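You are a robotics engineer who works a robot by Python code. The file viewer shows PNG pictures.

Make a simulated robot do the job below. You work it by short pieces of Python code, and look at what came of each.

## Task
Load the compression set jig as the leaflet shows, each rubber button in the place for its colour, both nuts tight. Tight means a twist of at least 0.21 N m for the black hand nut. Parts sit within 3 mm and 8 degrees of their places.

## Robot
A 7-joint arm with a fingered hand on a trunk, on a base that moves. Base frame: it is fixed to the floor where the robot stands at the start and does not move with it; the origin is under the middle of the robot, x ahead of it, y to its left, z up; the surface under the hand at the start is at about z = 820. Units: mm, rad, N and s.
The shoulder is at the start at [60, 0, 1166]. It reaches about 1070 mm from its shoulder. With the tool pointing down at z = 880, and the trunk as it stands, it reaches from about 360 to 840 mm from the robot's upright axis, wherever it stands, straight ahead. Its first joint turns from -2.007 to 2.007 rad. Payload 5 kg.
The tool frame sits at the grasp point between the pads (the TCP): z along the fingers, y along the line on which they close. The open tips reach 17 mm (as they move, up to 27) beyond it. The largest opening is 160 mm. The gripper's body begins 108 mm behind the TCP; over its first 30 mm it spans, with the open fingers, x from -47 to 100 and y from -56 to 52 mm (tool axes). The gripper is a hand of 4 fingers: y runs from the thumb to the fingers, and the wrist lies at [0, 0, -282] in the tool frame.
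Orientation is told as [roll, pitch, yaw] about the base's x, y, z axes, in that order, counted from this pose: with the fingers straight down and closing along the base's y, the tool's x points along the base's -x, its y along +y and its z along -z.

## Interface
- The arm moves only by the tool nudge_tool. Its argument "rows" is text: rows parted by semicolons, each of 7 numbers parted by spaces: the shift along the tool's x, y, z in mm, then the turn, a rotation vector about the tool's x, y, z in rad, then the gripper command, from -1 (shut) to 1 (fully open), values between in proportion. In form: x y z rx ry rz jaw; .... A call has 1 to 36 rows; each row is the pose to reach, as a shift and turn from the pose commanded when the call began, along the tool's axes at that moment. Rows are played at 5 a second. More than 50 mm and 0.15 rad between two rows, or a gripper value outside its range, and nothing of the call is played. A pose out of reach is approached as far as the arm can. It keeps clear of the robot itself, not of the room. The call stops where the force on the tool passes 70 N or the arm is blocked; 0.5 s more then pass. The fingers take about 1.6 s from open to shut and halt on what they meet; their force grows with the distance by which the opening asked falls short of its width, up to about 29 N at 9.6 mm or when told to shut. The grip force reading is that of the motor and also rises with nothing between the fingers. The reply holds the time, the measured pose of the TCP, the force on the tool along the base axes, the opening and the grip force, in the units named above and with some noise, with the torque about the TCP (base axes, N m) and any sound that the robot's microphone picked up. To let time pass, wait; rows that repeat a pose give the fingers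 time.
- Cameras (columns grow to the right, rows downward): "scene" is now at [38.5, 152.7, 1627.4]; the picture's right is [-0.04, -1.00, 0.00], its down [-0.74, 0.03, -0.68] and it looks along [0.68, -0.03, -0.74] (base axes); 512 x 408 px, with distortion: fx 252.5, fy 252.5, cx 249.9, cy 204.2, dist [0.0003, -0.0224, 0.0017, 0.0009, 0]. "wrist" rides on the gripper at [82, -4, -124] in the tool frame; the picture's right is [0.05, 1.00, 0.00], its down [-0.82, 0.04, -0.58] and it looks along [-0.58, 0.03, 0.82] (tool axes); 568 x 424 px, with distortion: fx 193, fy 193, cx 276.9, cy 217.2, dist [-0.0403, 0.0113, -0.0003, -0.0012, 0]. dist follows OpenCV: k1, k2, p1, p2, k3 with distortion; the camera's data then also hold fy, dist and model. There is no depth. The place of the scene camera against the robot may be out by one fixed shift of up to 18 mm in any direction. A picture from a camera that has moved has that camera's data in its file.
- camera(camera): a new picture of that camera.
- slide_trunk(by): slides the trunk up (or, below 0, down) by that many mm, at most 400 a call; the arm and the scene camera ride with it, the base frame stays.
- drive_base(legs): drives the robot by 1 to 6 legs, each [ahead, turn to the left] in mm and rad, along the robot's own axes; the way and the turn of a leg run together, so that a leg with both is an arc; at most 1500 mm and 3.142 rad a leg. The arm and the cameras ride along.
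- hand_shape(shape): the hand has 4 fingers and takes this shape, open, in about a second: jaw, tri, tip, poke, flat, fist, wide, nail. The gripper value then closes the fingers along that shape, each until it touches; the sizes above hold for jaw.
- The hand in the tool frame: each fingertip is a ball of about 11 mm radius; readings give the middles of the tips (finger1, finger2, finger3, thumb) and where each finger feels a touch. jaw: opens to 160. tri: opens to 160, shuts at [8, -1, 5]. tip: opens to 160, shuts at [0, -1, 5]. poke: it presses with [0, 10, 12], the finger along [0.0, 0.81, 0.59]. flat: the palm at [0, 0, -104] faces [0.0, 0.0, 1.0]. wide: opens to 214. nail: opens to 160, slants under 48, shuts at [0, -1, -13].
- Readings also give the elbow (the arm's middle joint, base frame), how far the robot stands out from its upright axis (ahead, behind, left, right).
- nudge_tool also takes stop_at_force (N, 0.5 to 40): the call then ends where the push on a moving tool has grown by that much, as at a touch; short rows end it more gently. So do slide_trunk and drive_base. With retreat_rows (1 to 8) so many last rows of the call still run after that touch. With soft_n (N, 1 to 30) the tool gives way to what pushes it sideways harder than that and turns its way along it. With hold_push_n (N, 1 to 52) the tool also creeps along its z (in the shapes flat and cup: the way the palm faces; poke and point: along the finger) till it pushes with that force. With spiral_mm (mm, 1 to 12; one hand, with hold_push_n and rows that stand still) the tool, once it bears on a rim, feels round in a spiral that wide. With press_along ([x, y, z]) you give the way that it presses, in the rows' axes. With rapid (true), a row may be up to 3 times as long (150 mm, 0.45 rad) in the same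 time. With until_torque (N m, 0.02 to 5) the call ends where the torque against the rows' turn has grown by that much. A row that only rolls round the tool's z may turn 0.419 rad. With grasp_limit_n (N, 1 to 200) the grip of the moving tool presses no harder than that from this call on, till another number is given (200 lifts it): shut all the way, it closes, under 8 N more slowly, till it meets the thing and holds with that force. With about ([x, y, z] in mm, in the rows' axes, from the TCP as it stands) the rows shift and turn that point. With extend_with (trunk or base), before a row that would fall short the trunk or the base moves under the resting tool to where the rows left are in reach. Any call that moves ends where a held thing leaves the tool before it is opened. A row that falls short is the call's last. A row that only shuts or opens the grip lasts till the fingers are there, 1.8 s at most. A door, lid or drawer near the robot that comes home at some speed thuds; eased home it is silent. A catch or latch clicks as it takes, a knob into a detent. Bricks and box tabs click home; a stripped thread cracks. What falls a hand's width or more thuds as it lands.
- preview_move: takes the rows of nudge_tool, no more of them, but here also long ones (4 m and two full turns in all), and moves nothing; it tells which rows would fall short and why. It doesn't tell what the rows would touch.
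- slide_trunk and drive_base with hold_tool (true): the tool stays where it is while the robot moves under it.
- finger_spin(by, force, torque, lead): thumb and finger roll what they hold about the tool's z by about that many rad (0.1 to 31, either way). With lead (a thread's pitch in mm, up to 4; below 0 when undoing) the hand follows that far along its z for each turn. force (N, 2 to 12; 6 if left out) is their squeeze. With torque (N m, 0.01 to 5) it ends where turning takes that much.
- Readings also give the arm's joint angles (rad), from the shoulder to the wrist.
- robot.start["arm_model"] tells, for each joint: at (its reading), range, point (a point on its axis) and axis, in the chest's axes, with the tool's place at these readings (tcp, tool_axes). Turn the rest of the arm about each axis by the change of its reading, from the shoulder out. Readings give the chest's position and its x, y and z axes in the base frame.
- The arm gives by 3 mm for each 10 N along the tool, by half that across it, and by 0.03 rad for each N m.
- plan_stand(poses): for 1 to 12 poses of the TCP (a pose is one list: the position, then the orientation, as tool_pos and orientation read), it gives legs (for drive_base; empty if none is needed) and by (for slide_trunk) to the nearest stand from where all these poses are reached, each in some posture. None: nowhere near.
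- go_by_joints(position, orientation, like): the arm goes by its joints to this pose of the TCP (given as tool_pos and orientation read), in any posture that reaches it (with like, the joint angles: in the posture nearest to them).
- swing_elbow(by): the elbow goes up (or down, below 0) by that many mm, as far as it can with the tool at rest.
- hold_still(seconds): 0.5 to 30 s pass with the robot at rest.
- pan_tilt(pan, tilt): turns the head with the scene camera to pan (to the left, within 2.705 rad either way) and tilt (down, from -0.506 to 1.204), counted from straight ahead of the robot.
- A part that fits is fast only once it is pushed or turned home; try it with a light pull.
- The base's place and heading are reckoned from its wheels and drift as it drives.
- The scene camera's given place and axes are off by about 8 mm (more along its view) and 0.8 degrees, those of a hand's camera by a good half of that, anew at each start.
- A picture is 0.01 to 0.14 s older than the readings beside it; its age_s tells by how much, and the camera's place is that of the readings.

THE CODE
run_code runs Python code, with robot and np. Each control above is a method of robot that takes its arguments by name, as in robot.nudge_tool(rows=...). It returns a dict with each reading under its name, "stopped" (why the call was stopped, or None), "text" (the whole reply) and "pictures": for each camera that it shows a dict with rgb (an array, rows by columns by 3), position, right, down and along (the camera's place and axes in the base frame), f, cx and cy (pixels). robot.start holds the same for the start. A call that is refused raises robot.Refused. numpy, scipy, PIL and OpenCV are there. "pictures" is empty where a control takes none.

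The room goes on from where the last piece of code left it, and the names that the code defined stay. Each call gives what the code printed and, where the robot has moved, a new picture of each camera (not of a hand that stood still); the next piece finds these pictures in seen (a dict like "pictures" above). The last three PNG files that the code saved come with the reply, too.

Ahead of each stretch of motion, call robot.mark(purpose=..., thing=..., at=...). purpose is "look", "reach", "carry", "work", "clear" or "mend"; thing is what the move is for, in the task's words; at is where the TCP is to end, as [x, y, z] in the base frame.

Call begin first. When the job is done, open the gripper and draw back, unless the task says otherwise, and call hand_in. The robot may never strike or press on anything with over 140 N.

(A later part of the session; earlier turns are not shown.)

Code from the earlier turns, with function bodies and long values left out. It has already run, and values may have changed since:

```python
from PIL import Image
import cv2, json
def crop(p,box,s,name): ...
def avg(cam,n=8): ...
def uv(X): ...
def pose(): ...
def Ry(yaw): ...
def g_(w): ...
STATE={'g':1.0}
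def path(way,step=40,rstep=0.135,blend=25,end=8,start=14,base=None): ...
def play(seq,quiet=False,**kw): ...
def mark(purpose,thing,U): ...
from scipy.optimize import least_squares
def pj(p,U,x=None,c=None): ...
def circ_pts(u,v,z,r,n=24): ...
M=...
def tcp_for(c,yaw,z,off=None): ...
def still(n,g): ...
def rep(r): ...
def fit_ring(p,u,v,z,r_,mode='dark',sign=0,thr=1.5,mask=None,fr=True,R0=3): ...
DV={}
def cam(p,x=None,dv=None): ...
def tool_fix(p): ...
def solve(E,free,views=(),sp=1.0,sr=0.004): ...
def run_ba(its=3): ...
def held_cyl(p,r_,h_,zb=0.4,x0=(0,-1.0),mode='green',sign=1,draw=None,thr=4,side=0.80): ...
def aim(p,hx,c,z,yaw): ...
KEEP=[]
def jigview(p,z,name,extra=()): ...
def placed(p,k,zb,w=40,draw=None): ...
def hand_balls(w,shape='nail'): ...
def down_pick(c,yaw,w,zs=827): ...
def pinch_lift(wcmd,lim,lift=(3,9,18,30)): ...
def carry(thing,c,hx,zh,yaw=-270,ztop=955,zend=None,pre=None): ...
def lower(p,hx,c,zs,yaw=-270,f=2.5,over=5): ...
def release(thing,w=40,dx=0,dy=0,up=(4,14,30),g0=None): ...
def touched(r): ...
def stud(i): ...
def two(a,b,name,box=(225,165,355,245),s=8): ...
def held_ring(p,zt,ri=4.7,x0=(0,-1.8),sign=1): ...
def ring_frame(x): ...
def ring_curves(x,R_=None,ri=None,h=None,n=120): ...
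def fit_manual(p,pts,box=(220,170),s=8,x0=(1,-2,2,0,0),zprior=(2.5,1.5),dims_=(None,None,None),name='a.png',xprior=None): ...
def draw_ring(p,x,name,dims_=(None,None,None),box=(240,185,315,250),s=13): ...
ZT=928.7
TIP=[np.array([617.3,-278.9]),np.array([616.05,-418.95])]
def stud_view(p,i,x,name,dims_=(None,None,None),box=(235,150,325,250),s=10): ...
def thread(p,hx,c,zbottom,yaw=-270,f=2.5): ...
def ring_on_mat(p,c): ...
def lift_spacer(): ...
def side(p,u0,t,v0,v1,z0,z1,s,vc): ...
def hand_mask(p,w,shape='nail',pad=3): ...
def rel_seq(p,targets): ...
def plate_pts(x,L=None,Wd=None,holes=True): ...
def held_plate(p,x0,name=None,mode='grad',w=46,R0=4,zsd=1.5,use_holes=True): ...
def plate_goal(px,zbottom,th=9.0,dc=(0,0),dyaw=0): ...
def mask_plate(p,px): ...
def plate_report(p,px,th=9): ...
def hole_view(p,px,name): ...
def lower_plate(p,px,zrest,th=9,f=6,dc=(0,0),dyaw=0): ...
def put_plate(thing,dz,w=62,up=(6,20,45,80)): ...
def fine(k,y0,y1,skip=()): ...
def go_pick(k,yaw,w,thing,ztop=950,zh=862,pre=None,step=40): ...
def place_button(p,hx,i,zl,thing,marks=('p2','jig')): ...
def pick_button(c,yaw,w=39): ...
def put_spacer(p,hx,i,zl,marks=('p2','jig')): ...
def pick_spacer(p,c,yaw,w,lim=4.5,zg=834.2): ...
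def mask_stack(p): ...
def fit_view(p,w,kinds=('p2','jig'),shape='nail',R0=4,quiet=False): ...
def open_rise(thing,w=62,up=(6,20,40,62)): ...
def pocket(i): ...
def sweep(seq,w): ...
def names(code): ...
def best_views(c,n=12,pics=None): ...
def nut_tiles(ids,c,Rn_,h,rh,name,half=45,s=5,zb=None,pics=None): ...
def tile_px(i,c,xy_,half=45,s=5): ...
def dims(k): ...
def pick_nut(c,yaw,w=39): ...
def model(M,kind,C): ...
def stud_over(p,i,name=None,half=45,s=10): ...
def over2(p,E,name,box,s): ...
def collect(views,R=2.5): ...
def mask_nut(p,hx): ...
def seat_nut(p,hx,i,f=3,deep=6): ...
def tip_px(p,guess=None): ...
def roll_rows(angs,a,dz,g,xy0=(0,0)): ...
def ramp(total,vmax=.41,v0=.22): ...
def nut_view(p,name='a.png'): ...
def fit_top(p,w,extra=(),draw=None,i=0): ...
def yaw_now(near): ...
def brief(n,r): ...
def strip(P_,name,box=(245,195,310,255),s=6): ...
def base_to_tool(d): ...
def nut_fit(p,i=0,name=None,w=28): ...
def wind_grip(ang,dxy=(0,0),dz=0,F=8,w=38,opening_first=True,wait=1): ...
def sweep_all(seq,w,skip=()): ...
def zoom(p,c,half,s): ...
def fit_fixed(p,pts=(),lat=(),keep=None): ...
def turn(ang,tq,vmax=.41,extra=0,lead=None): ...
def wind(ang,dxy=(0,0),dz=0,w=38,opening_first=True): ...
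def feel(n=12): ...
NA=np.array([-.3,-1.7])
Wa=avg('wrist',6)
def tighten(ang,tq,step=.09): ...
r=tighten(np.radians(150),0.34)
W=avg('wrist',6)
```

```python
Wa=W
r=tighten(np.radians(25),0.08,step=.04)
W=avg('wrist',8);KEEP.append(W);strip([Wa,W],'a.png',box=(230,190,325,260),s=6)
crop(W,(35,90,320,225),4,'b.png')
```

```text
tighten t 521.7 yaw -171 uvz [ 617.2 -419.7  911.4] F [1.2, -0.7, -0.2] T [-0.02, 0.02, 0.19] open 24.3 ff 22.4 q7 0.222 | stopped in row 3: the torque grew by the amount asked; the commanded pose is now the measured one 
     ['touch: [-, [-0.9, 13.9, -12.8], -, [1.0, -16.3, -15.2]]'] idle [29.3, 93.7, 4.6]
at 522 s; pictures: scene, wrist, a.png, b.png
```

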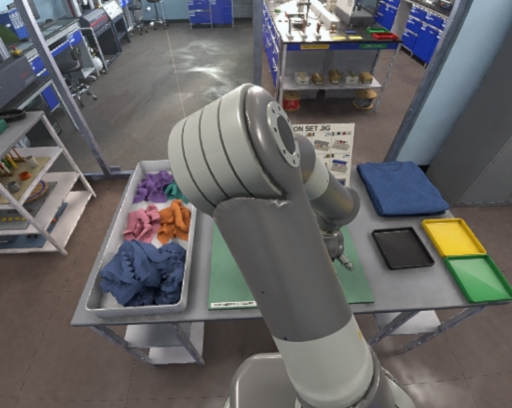

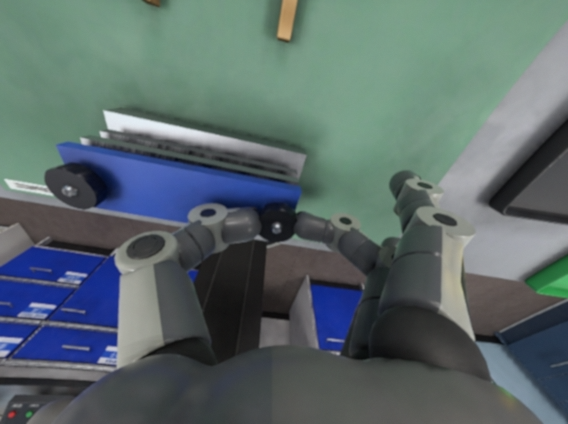

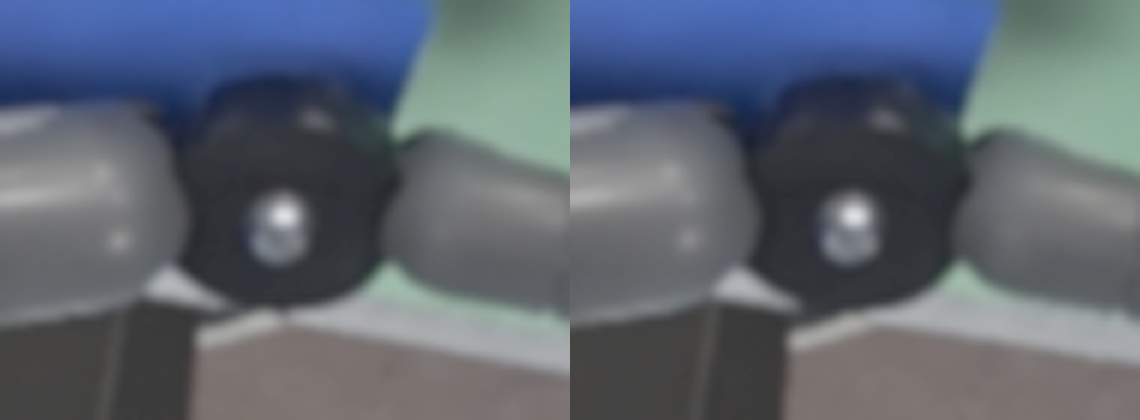

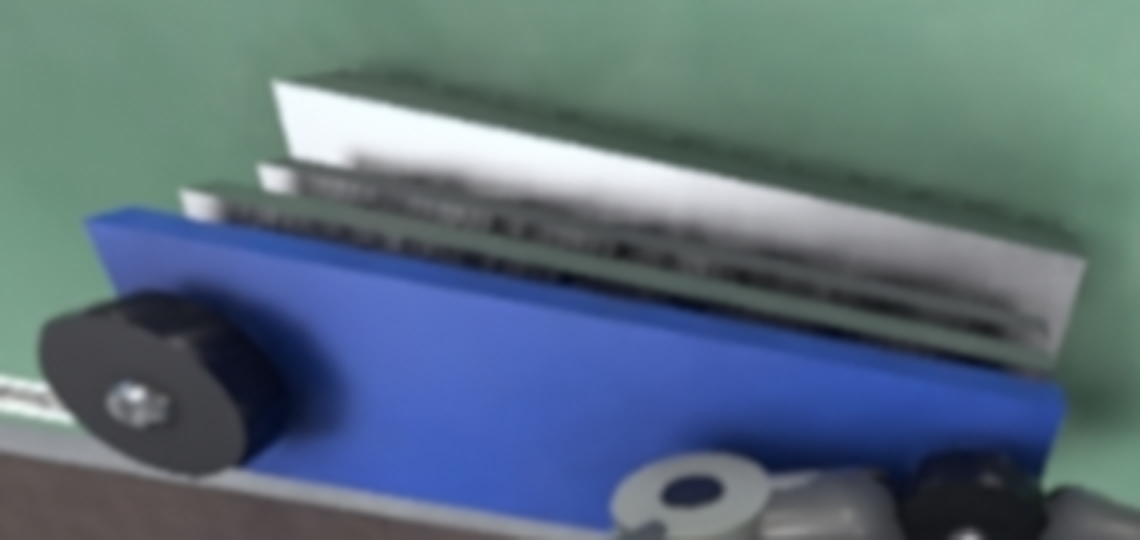

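```python
Ts=[robot.hold_still(seconds=.5)['torque'][2] for _ in range(2)];print(Ts);T0=np.mean(Ts)
def tighten(ang,tq,step=.09,F=None):
    an=np.arange(1,int(ang/step)+1)*step;kw={} if F is None else dict(grasp_limit_n=F)
    r=robot.nudge_tool(rows='; '.join(roll_rows(an,NA,0,-1)),until_torque=tq,**kw);brief('tighten',r);return r
Wa=W
r=tighten(np.radians(45),round(.36-T0,2),step=.06,F=27)
W=avg('wrist',8);KEEP.append(W);strip([Wa,W],'a.png',box=(230,190,325,260),s=6)
```

```text
[0.24, 0.21]
tighten t 523.7 yaw -177 uvz [ 616.1 -419.4  911.1] F [-0.6, -1.8, -0.3] T [0.01, -0.01, 0.27] open 23.8 ff 27.3 q7 0.297 | stopped in row 3: the torque grew by the amount asked; the commanded pose is now the measured one 
     ['touch: [-, [-0.7, 14.3, -13.2], -, [0.4, -16.1, -15.6]]'] idle [29.3, 93.7, 4.6]
at 524 s; pictures: scene, wrist, a.png
```

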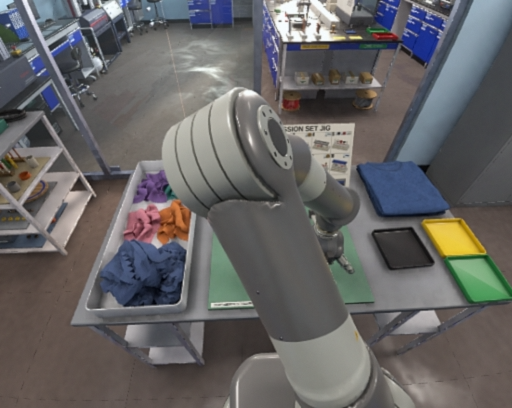

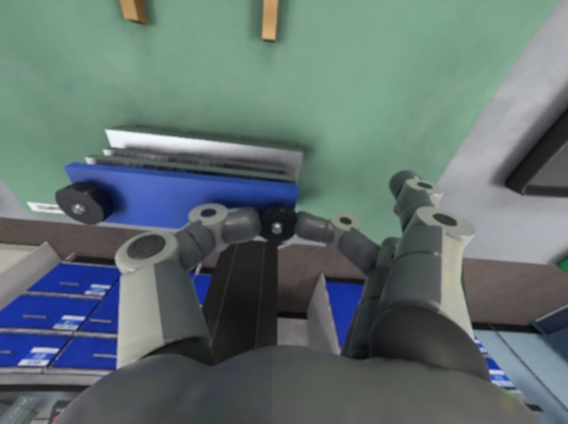

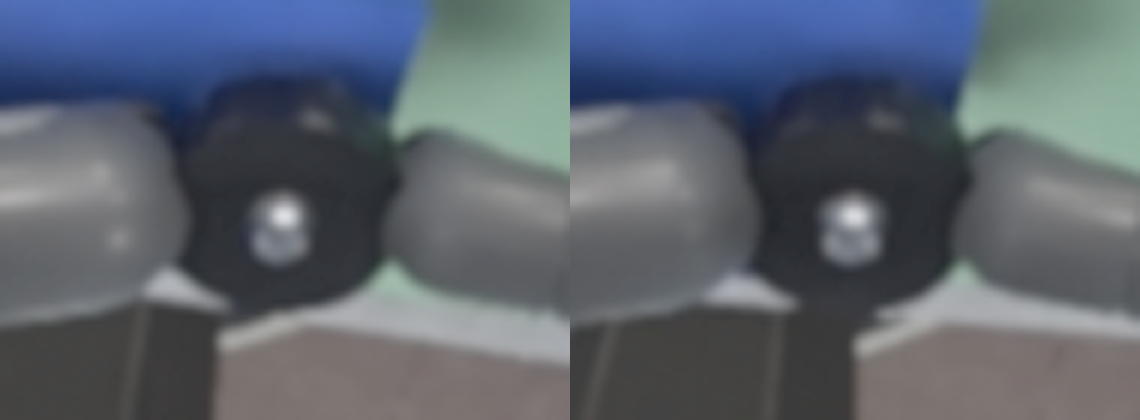

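```python
Wa=W
an=np.r_[np.arange(1,6)*.018,.09,.09]
r=robot.nudge_tool(rows='; '.join(roll_rows(an,NA,0,-1)),until_torque=.22);brief('tighten',r)
Ts=[robot.hold_still(seconds=.5)['torque'][2] for _ in range(2)];print(Ts)
W=avg('wrist',8);KEEP.append(W);strip([Wa,W],'a.png',box=(230,190,325,260),s=6)
```

```text
tighten t 526.3 yaw 178 uvz [ 616.5 -419.9  912.1] F [0.0, 0.2, -0.1] T [0.0, -0.03, 0.45] open 23.6 ff 27.4 q7 0.358 | None 
     ['touch: [-, [-1.1, 14.8, -13.2], -, [1.6, -15.8, -15.9]]'] idle [29.3, 93.7, 4.6]
[0.48, 0.46]
at 527 s; pictures: scene, wrist, a.png
```

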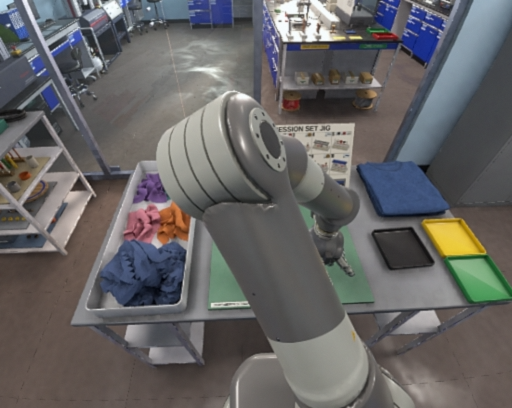

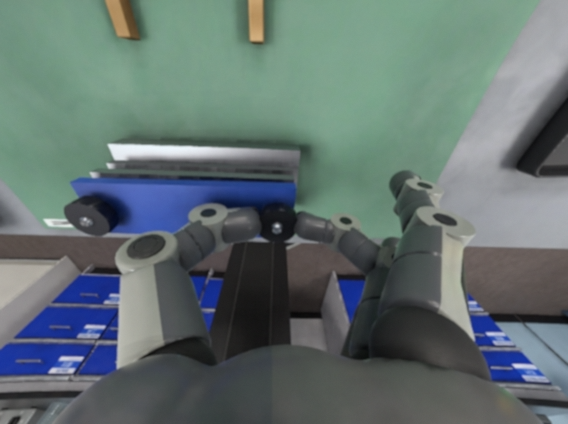

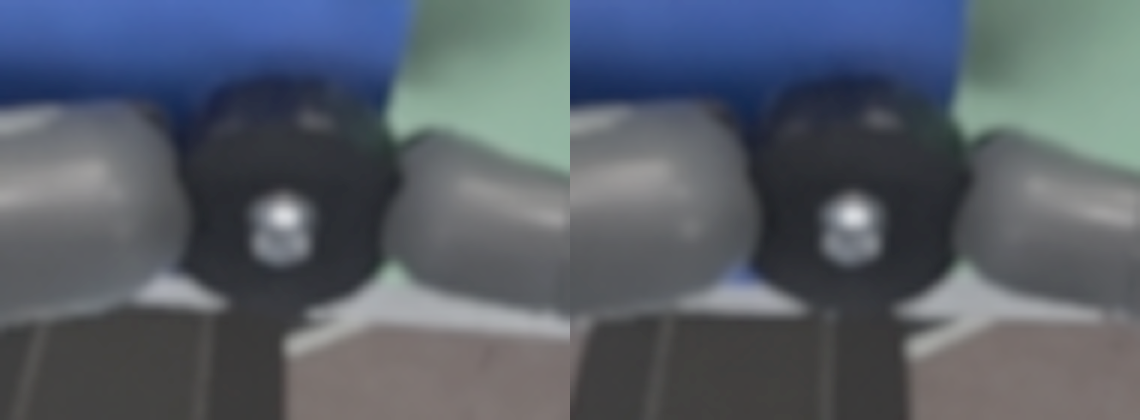

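```python
P,R=pose();U=uv(P);mark('clear','black hand nut',(U[0],U[1],940))
g=g_(38)
r=rep(robot.nudge_tool(rows='; '.join('0 0 %.1f 0 0 %.3f %.4f'%(-z,a_,g) for z,a_ in((0,-.03),(4,-.03),(14,-.03),(27,-.03)))));STATE['g']=g
Y1=-232;t=tcp_for(TIP[0],Y1,931,(-.8,-1.7,0));mark('reach','black hand nut',(t[0],t[1],912))
P,R=pose();U=uv(P)
seq=path([((U[0],U[1]+15,943),Ry(-188),38),((t[0],t[1],943),Ry(Y1),38),(t,Ry(Y1),38)],blend=10,start=12);print(sweep(seq,38))
r=play(seq);W=avg('wrist',8);KEEP.append(W)
Pu,a=fit_top(W,38,i=0,draw='b.png');stud_view(W,0,None,'a.png')
```

```text
t 528.6 stopped None F [0.6, -0.2, 0.0] T [-0.02, 0.01, 0.02] open 37.3 ff 0.1
  tips [[29.7, 116.6, -8.7], [-0.3, 28.4, -11.7], [-30.0, 117.2, -8.3], [-0.1, -32.6, -14.1]]
TCP uvz [ 616.58 -419.58  937.79] rpy deg [  0.15  -0.56 178.79]
14.039099700169775
rows 9 t 530.9 stopped None F [0.1, 0.2, 0.3] T [-0.02, -0.01, -0.01] open 38.2 ff 0.1
  tips [[30.3, 123.7, -14.5], [-0.3, 28.4, -11.7], [-30.1, 121.5, -10.9], [-0.1, -32.6, -14.1]] q [-1.398, 0.902, -1.429, 2.349, 0.805, 1.211, 1.349]
  > joints allow a turn about the tool's z of: [2.443, -6.283]
TCP uvz [ 614.53 -281.5   932.57] rpy deg [ -0.18  -0.01 128.13]
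view [ 0.38 -1.57  3.09] [ 0.13 -0.21  0.35] [('top1', 21, 0.35), ('jig', 14, 0.37), ('pblue', 32, 0.17)]
TCP [ 614.92 -283.07  935.66] stud tip in tool [-1.45 -4.02  6.99] px [272.78 212.72]
at 531 s; pictures: scene, wrist, b.png, a.png
```

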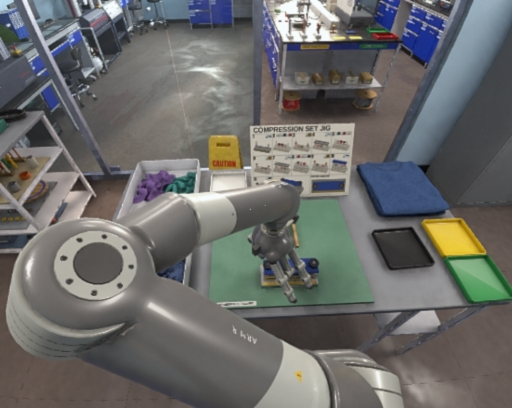

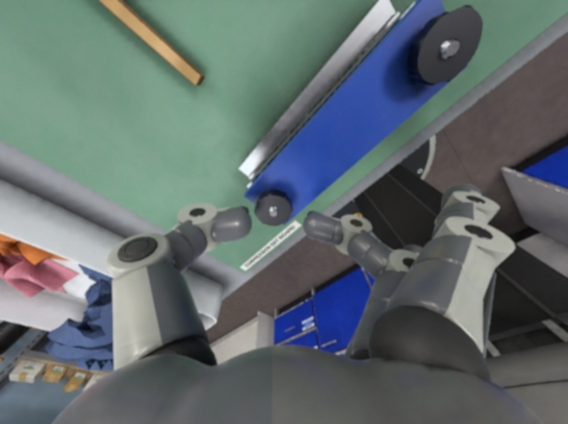

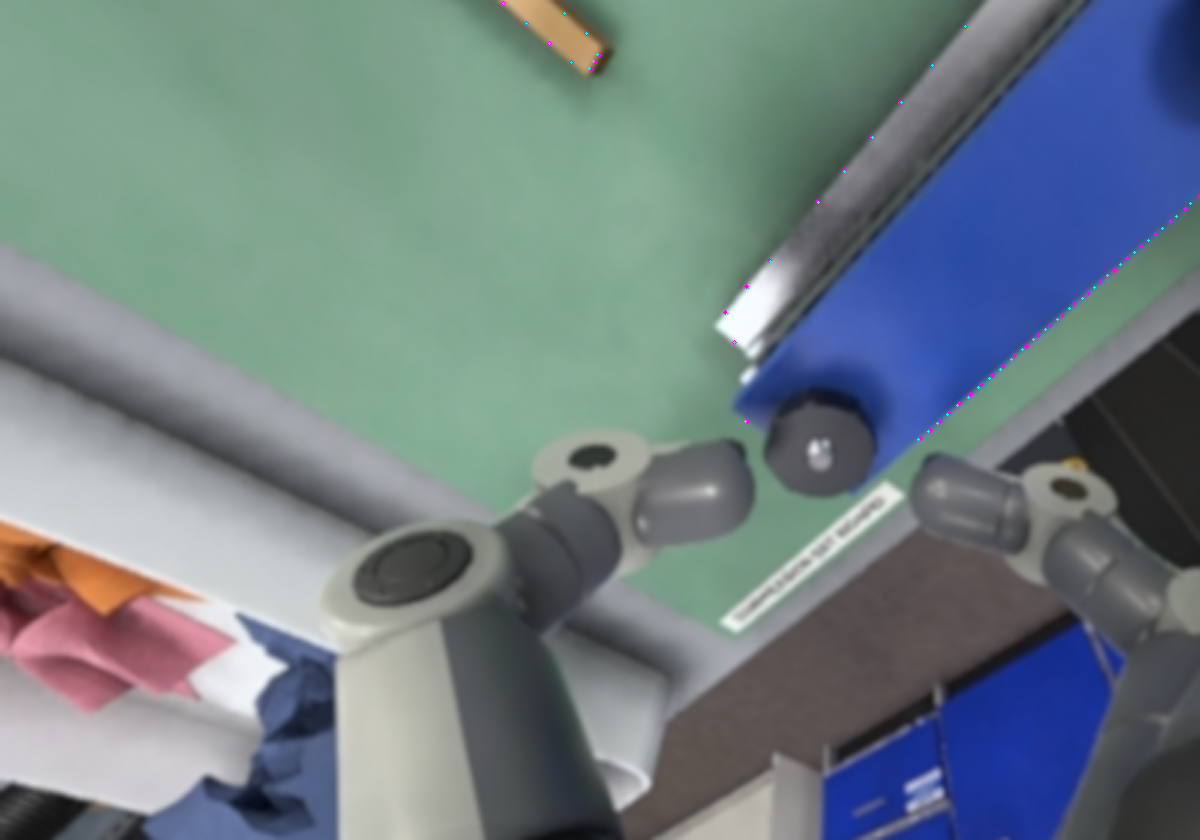

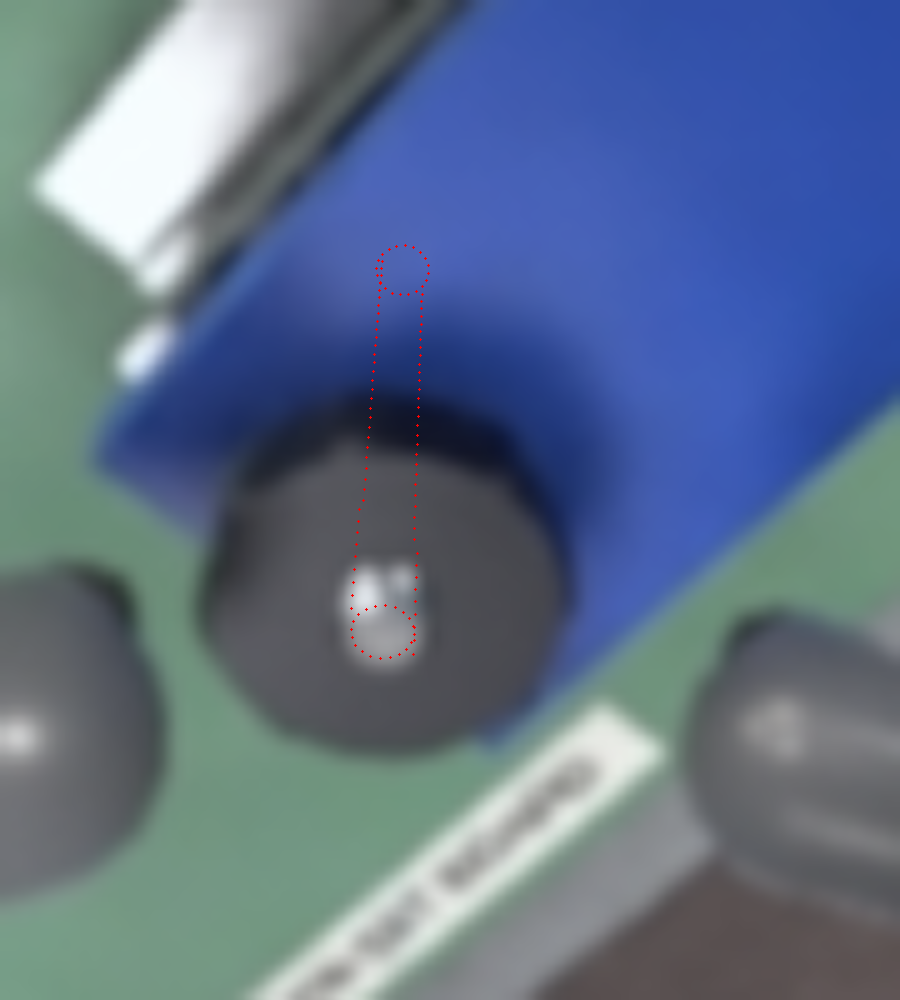

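```python
Image.fromarray(np.hstack([zoom(W,(450,48),20,15),zoom(W,(273,212),20,15)])).save('a.png')
print(pj(W,[[*TIP[1],ZT],[*TIP[0],ZT]]))
im=cv2.resize(W['rgb'][0:240,220:500],None,fx=4,fy=4,interpolation=cv2.INTER_CUBIC)
for b_ in pj(W,np.vstack([model(M,'pblue',None)[0]]+[circ_pts(*TIP[j],z_,r_,n_)[0] for j in(0,1) for z_,r_,n_ in((924.4,14.5,36),(ZT,2.8,12),(911.4,14.5,36))])):
    if np.abs(b_).max()<2000: cv2.circle(im,(int((b_[0]-220+.5)*4),int((b_[1]+.5)*4)),1,(255,0,255),-1)
Image.fromarray(im).save('b.png')
```

```text
[[446.29  50.91]
 [272.78 212.72]]
at 531 s; pictures: a.png, b.png
```

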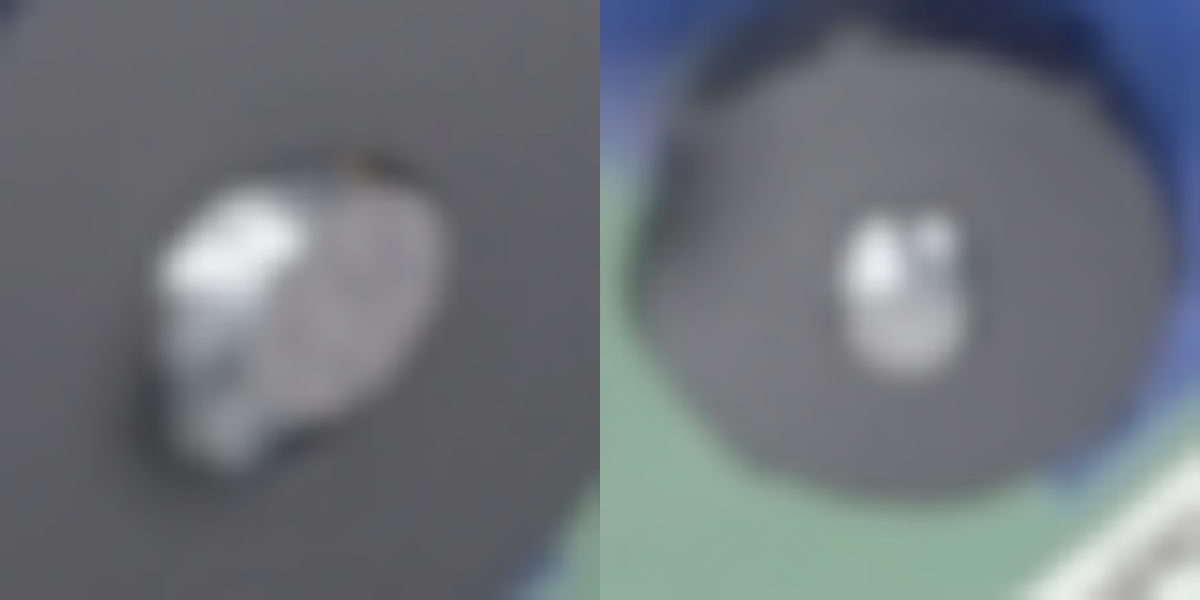

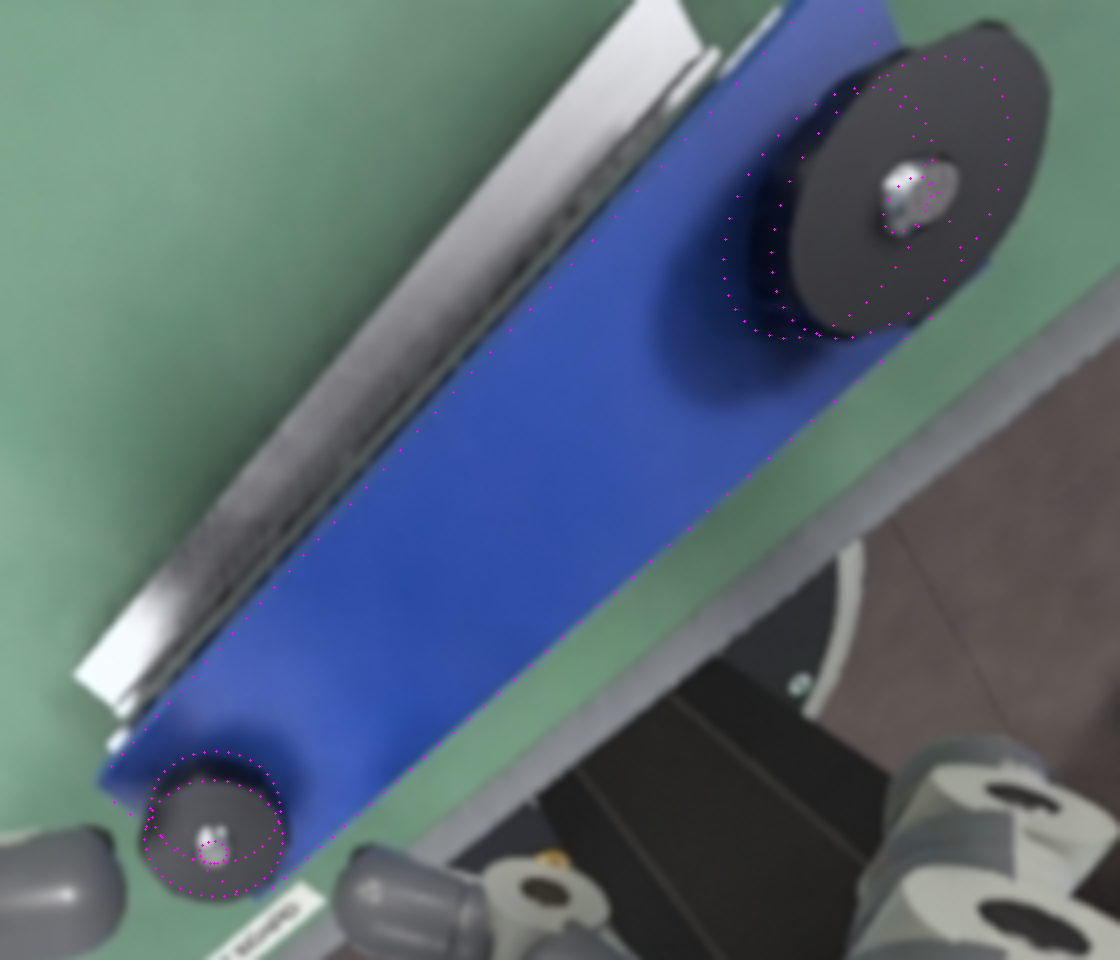

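```python
tp=[(np.r_[TIP[1],ZT],np.array([452.6,47.7])),(np.r_[TIP[0],ZT],np.array([273.0,213.3]))]
E=collect([(W,38,'nail',['top1','jig'])],2.5)
def res(dv):
    c_=cam(W,None,dv);o=[((pj(W,model(M,k_,c_[0])[0][i_],c=c_)-q_)*n_).sum(1)/.4 for _,k_,i_,q_,n_ in E]+[(pj(W,X,c=c_)[0]-q_)/.2 for X,q_ in tp]
    return np.r_[np.concatenate(o),dv[:3]/1.5,dv[3:]/.005]
s_=least_squares(res,np.zeros(6),loss='linear',x_scale='jac');DV[id(W)]=s_.x;print(s_.x[:3],np.degrees(s_.x[3:]),np.round(s_.fun[-10:-6],1))
Pu,Ru=tool_fix(W);a=Ru.T@(np.r_[TIP[0],ZT]-Pu);print(Pu,a)
d=a[:2]-np.array([-.9,-1.7]);D=Pu[2]-912.9;print(d,D)
assert np.hypot(*d)<4 and 17<D<24
rows=['%.2f %.2f %.2f 0 0 0 %.4f'%(*d,z,g_(38)) for z in(3,8,13,D-3.5,D-1.5,D)]
r=robot.nudge_tool(rows='; '.join(rows),stop_at_force=3);brief('down',r)
mark('work','black hand nut',(*TIP[0],912))
up=-.5 if r['stopped'] else 0
r=robot.nudge_tool(rows='; '.join(['0 0 %.1f 0 0 0 -1'%up]*3),grasp_limit_n=27);STATE['g']=-1;brief('grip',r)
W=avg('wrist',8);KEEP.append(W);nut_view(W)
```

```text
[ 0.36 -0.93  0.59] [ 0.55 -0.45  0.08] [-2.6 -1.3  1.1  3. ]
[ 614.89 -282.43  933.16] [-0.94 -3.62  4.52]
[-0.04 -1.92] 20.26461211028129
down t 532.5 yaw 128 uvz [ 617.7 -279.7  911.7] F [-0.2, -0.7, -0.3] T [0.01, -0.01, -0.03] open 38.2 ff 0.1 q7 1.326 | None 
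     [] idle [30.3, 123.7, -14.5]
grip t 534.4 yaw 128 uvz [ 617.6 -279.7  911.3] F [-0.7, -0.3, 0.1] T [0.03, 0.02, -0.01] open 16.8 ff 27.3 q7 1.326 | None 
     ['touch: [-, [0.1, 13.8, -14.0], -, [-0.2, -16.7, -14.5]]'] idle [29.2, 113.4, -6.1]
tip px [274.22 224.95]
at 534 s; pictures: scene, wrist, a.png
```

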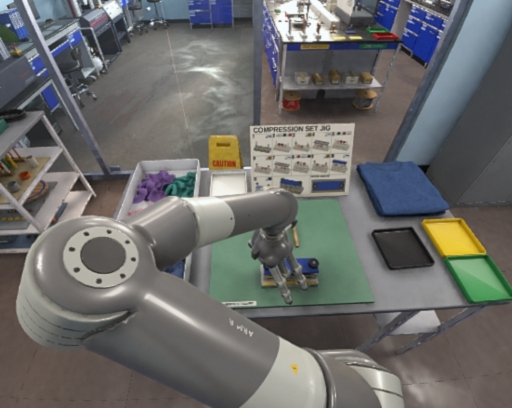

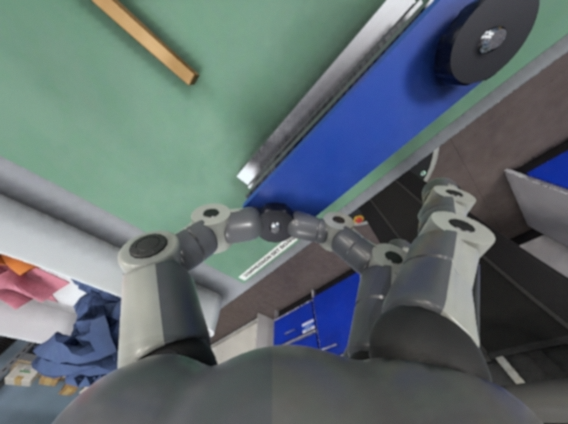

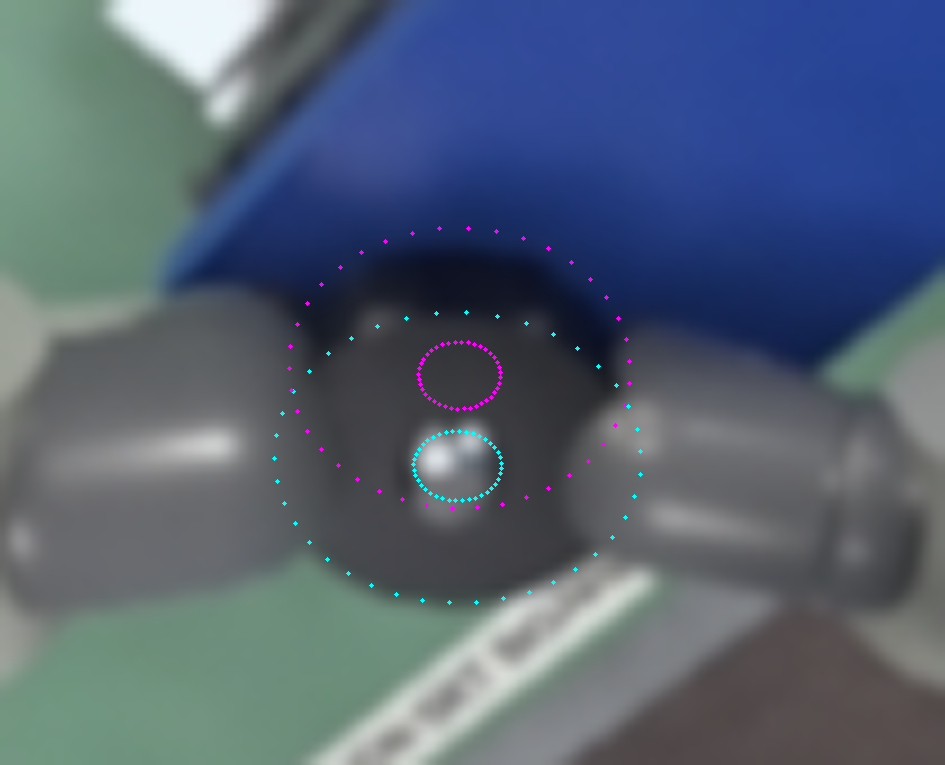

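```python
Wa=W
r=tighten(np.radians(68),0.32,step=.07)
W=avg('wrist',8);KEEP.append(W);strip([Wa,W],'a.png',box=(230,190,325,260),s=6)
```

```text
tighten t 538.8 yaw 64 uvz [ 616.1 -277.5  912.9] F [1.7, 0.3, -0.9] T [-0.02, 0.18, 0.03] open 16.4 ff 27.4 q7 2.262 | None 
     ['touch: [-, [0.0, 12.7, -13.2], -, [1.2, -16.7, -14.1]]'] idle [29.2, 94.0, 4.2]
at 539 s; pictures: scene, wrist, a.png
```

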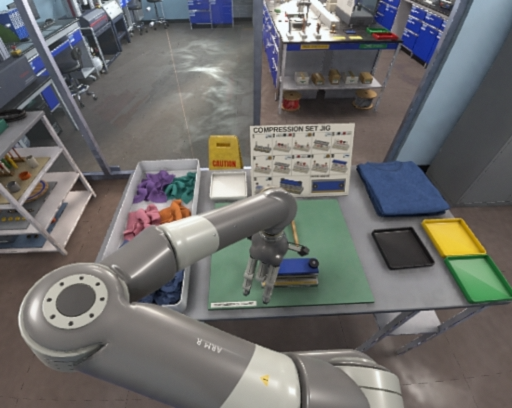

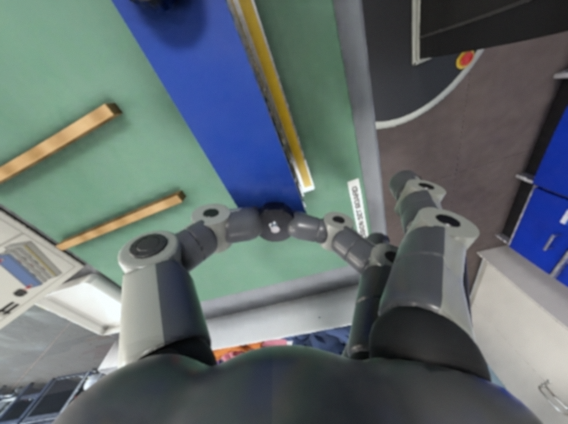

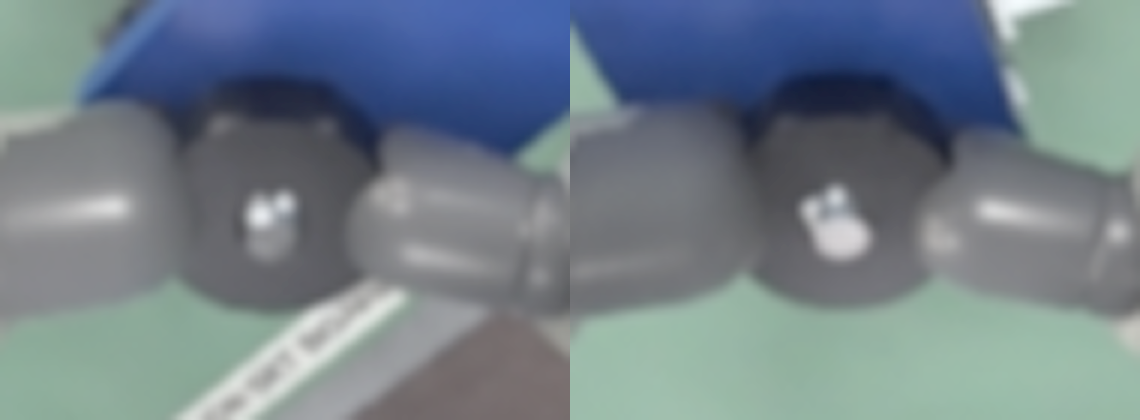

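```python
PIC=[W];back=np.radians(68)
for n in range(2):
    r=wind_grip(back,F=27,wait=2,dz=.2);T0=r['torque'][2]
    r=tighten(np.radians(85),round(float(np.clip(0.30-T0,.25,.36)),2),step=.11);back=13*.11
    W=avg('wrist',6);KEEP.append(W);PIC.append(W)
    if r['stopped'] or r['torque'][2]>.12: break
strip(PIC,'a.png',box=(240,190,315,260),s=6)
```

```text
grip t 542.7 yaw 133 uvz [ 616.9 -276.1  912.4] F [-4.8, 4.8, 3.1] T [-0.23, -0.02, 0.1] open 27.6 ff 27.4 q7 1.265 | None 
     ['touch: [-, [4.6, 15.7, -7.0], -, [3.1, -16.0, -14.9]]'] idle [30.2, 100.7, 2.0]
tighten t 544.1 yaw 114 uvz [ 618.9 -272.3  913.3] F [-2.3, 1.3, 0.8] T [-0.02, -0.01, 0.14] open 25.7 ff 26.7 q7 1.532 | stopped in row 4: the torque grew by the amount asked; the commanded pose is now the measured one 
     ['touch: [-, [1.6, 15.6, -14.1], -, [2.2, -15.4, -15.0]]'] idle [30.4, 95.5, 4.7]
at 544 s; pictures: scene, wrist, a.png
```

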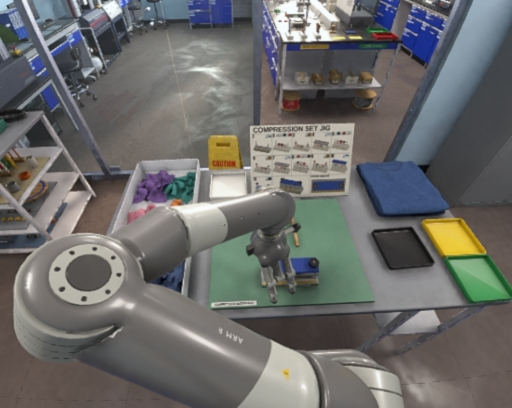

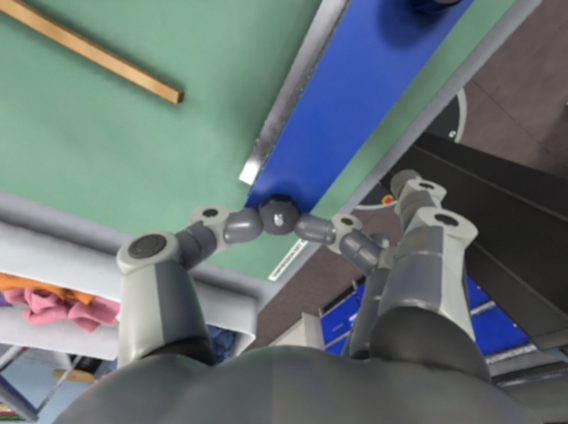

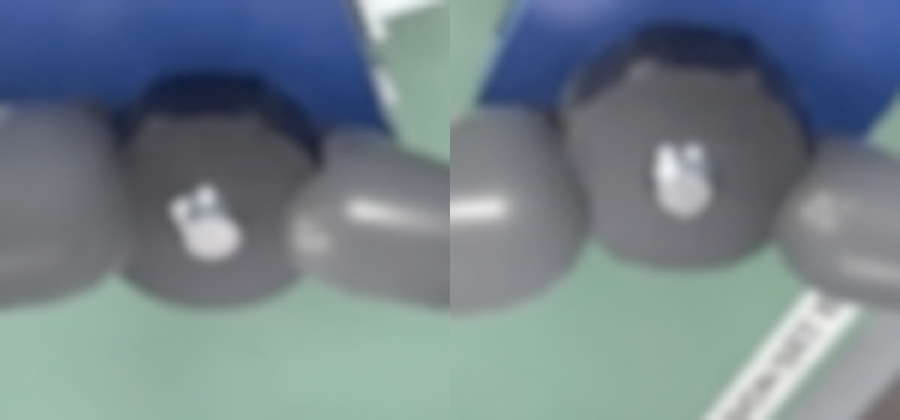

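```python
mark('mend','black hand nut',(*TIP[0],912))
g=g_(38)
r=robot.nudge_tool(rows='0 0 0 0 0 0 %.4f; 3 1 0 0 0 0.04 %.4f; 5.9 1.8 0 0 0 0.07 %.4f'%(g,g,g));STATE['g']=g;brief('centre',r)
W=avg('wrist',8);KEEP.append(W);Pu,a=fit_top(W,38,i=0);nut_view(W)
```

```text
centre t 545.9 yaw 110 uvz [ 619.6 -280.6  912.1] F [0.6, -0.5, 0.4] T [0.0, 0.01, 0.02] open 38.0 ff 0.0 q7 1.581 | None 
     [] idle [30.4, 124.0, -14.8]
view [-3.5  -0.34  3.22] [-0.12 -0.25  0.29] [('top1', 21, 0.23), ('jig', 12, 0.66)]
TCP [ 616.12 -280.91  915.35] stud tip in tool [ -1.06  -1.67 -13.33] px [275.35 227.78]
tip px [274.24 227.05]
at 546 s; pictures: scene, wrist, a.png
```

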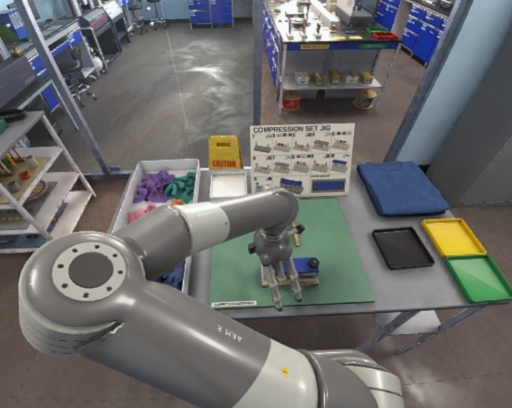

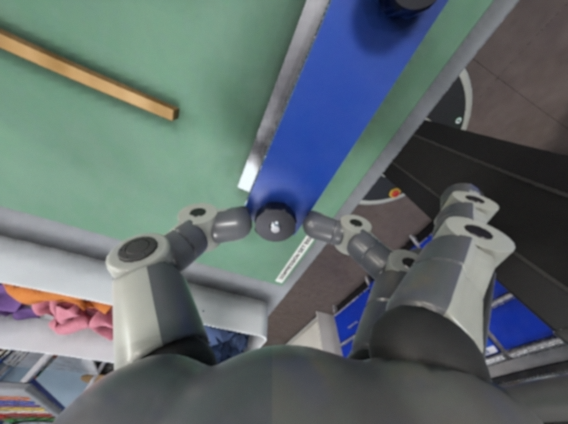

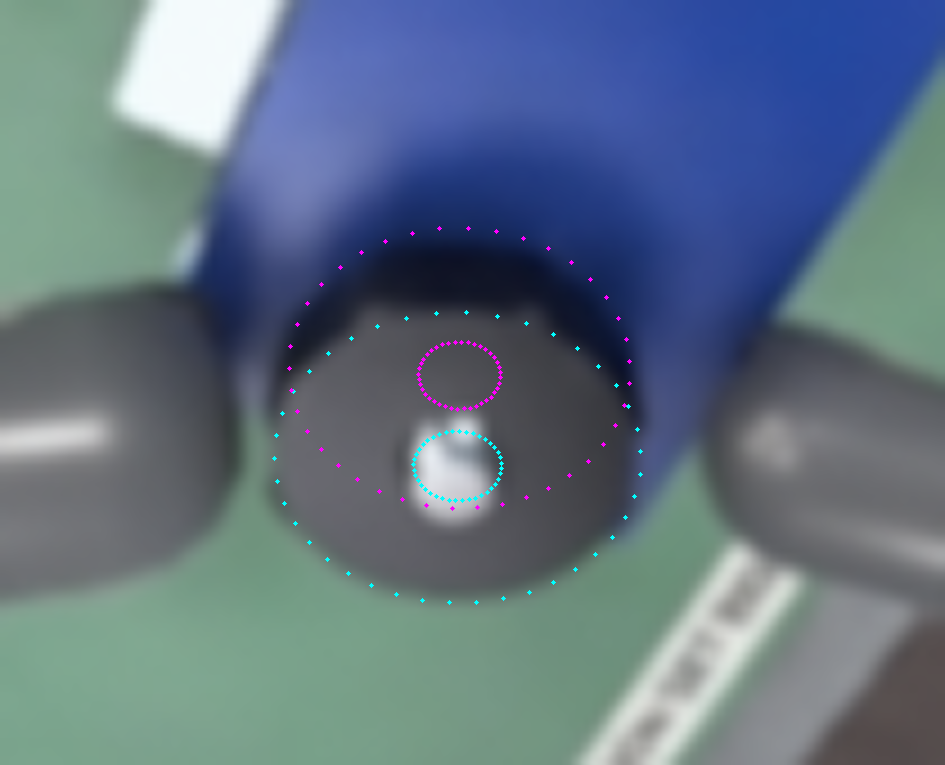

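```python
mark('work','black hand nut',(*TIP[0],912))
r=robot.nudge_tool(rows='0 -0.3 0.3 0 0 0 -1; 0 -0.3 0.3 0 0 0 -1; 0 -0.3 0.3 0 0 0 -1',grasp_limit_n=27);STATE['g']=-1;brief('grip',r)
Wa=avg('wrist',6);KEEP.append(Wa);T0=r['torque'][2]
if np.linalg.norm(r['ft_force'])<5:
    r=tighten(np.radians(66),round(float(np.clip(0.32-T0,.25,.38)),2),step=.08)
W=avg('wrist',8);KEEP.append(W);strip([Wa,W],'a.png',box=(230,190,325,260),s=6)
```

```text
grip t 547.7 yaw 110 uvz [ 617.5 -280.1  911.8] F [0.8, -0.2, -0.2] T [-0.01, 0.03, 0.07] open 16.7 ff 26.9 q7 1.58 | None 
     ['touch: [-, [-0.7, 13.4, -12.9], -, [-0.6, -16.5, -13.9]]'] idle [30.8, 114.1, -7.6]
tighten t 549.1 yaw 98 uvz [ 619.4 -279.7  912.4] F [1.2, -2.1, 0.1] T [-0.05, 0.04, 0.12] open 15.6 ff 26.9 q7 1.761 | stopped in row 5: the torque grew by the amount asked; the commanded pose is now the measured one 
     ['touch: [-, [-0.9, 12.5, -12.3], -, [1.0, -16.9, -13.7]]'] idle [29.7, 95.3, 4.9]
at 549 s; pictures: scene, wrist, a.png
```

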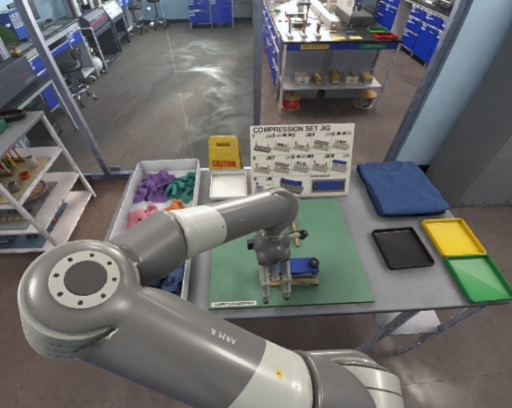

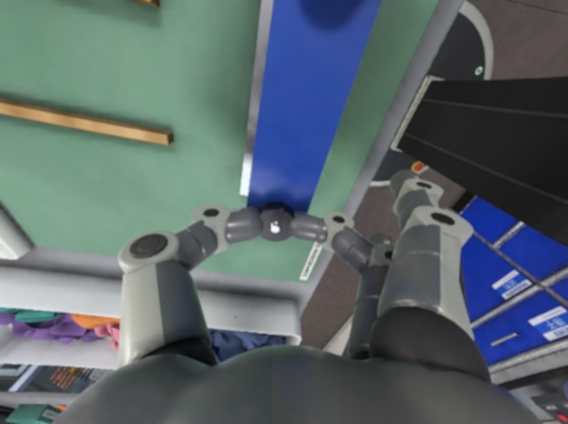

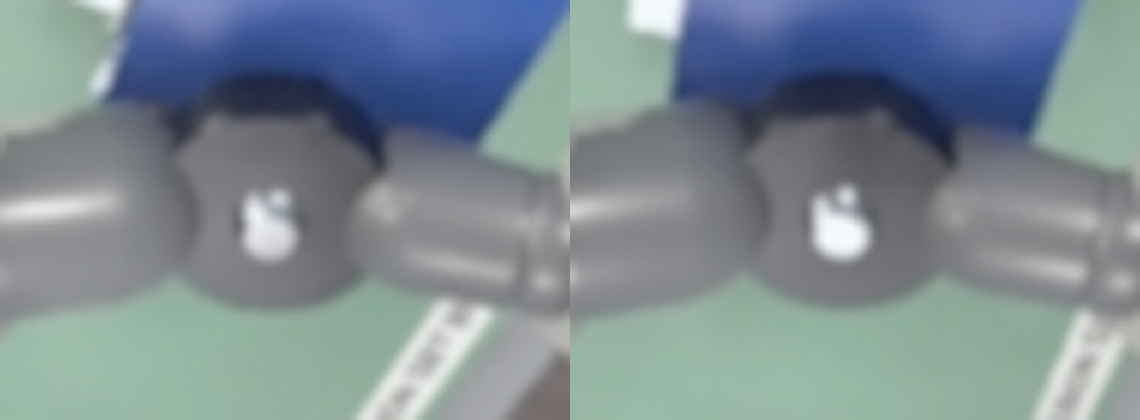

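```python
Wa=W
an=np.r_[np.arange(1,7)*.02,.12,.12]
r=robot.nudge_tool(rows='; '.join(roll_rows(an,NA,0,-1)),until_torque=.33);brief('tighten',r)
Ts=[robot.hold_still(seconds=.5)['torque'][2] for _ in range(1)];print(Ts)
W=avg('wrist',8);KEEP.append(W);strip([Wa,W],'a.png',box=(230,190,325,260),s=6)
```

```text
tighten t 551.1 yaw 91 uvz [ 618.  -278.2  913.4] F [1.6, -1.3, -0.2] T [-0.03, 0.04, 0.25] open 15.4 ff 26.7 q7 1.857 | None 
     ['touch: [-, [-0.2, 12.5, -12.7], -, [0.4, -17.2, -14.1]]'] idle [29.7, 95.3, 4.9]
[0.24]
at 552 s; pictures: scene, wrist, a.png
```

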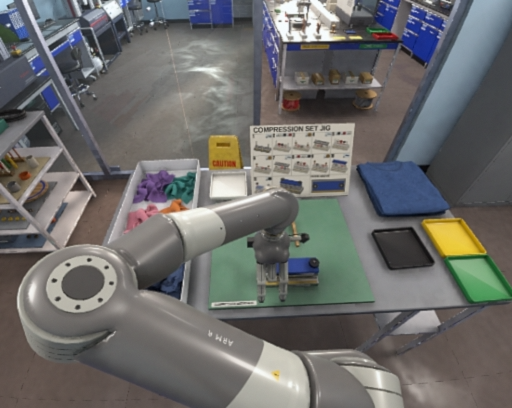

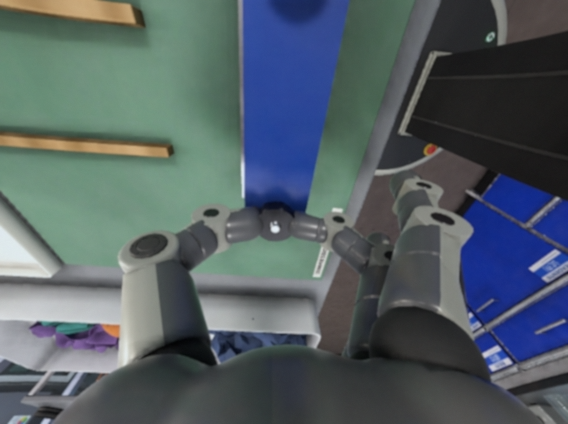

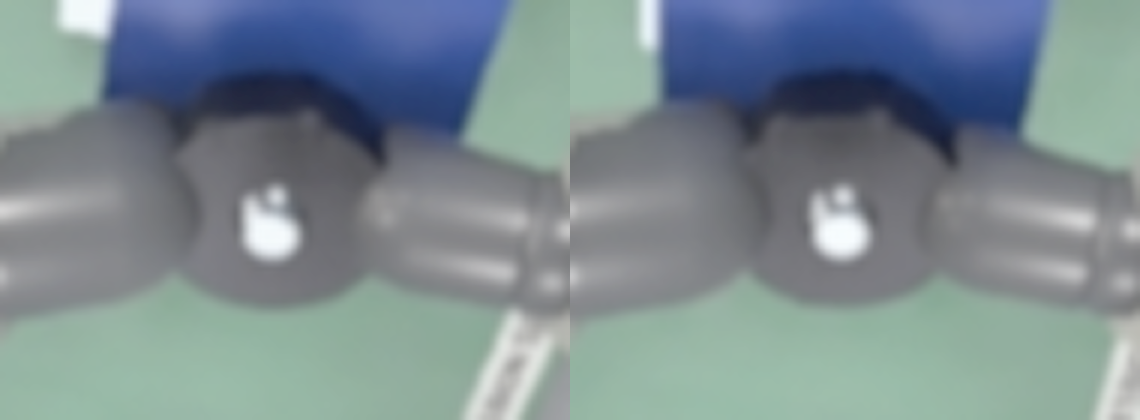

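```python
Wa=W
an=np.r_[np.arange(1,7)*.026,.156,.156]
r=robot.nudge_tool(rows='; '.join(roll_rows(an,NA,0,-1)),until_torque=.24);brief('tighten',r)
Ts=[robot.hold_still(seconds=.5)['torque'][2] for _ in range(1)];print(Ts)
W=avg('wrist',8);KEEP.append(W);strip([Wa,W],'a.png',box=(230,190,325,260),s=6)
```

```text
tighten t 553.8 yaw 85 uvz [ 617.4 -277.4  913.2] F [-0.2, -0.2, -0.1] T [-0.02, 0.05, 0.37] open 15.4 ff 27.1 q7 1.948 | stopped in row 5: the torque grew by the amount asked; the commanded pose is now the measured one 
     ['touch: [-, [-0.4, 13.2, -12.3], -, [0.9, -16.6, -13.8]]'] idle [29.7, 95.3, 4.9]
[0.42]
at 554 s; pictures: scene, wrist, a.png
```

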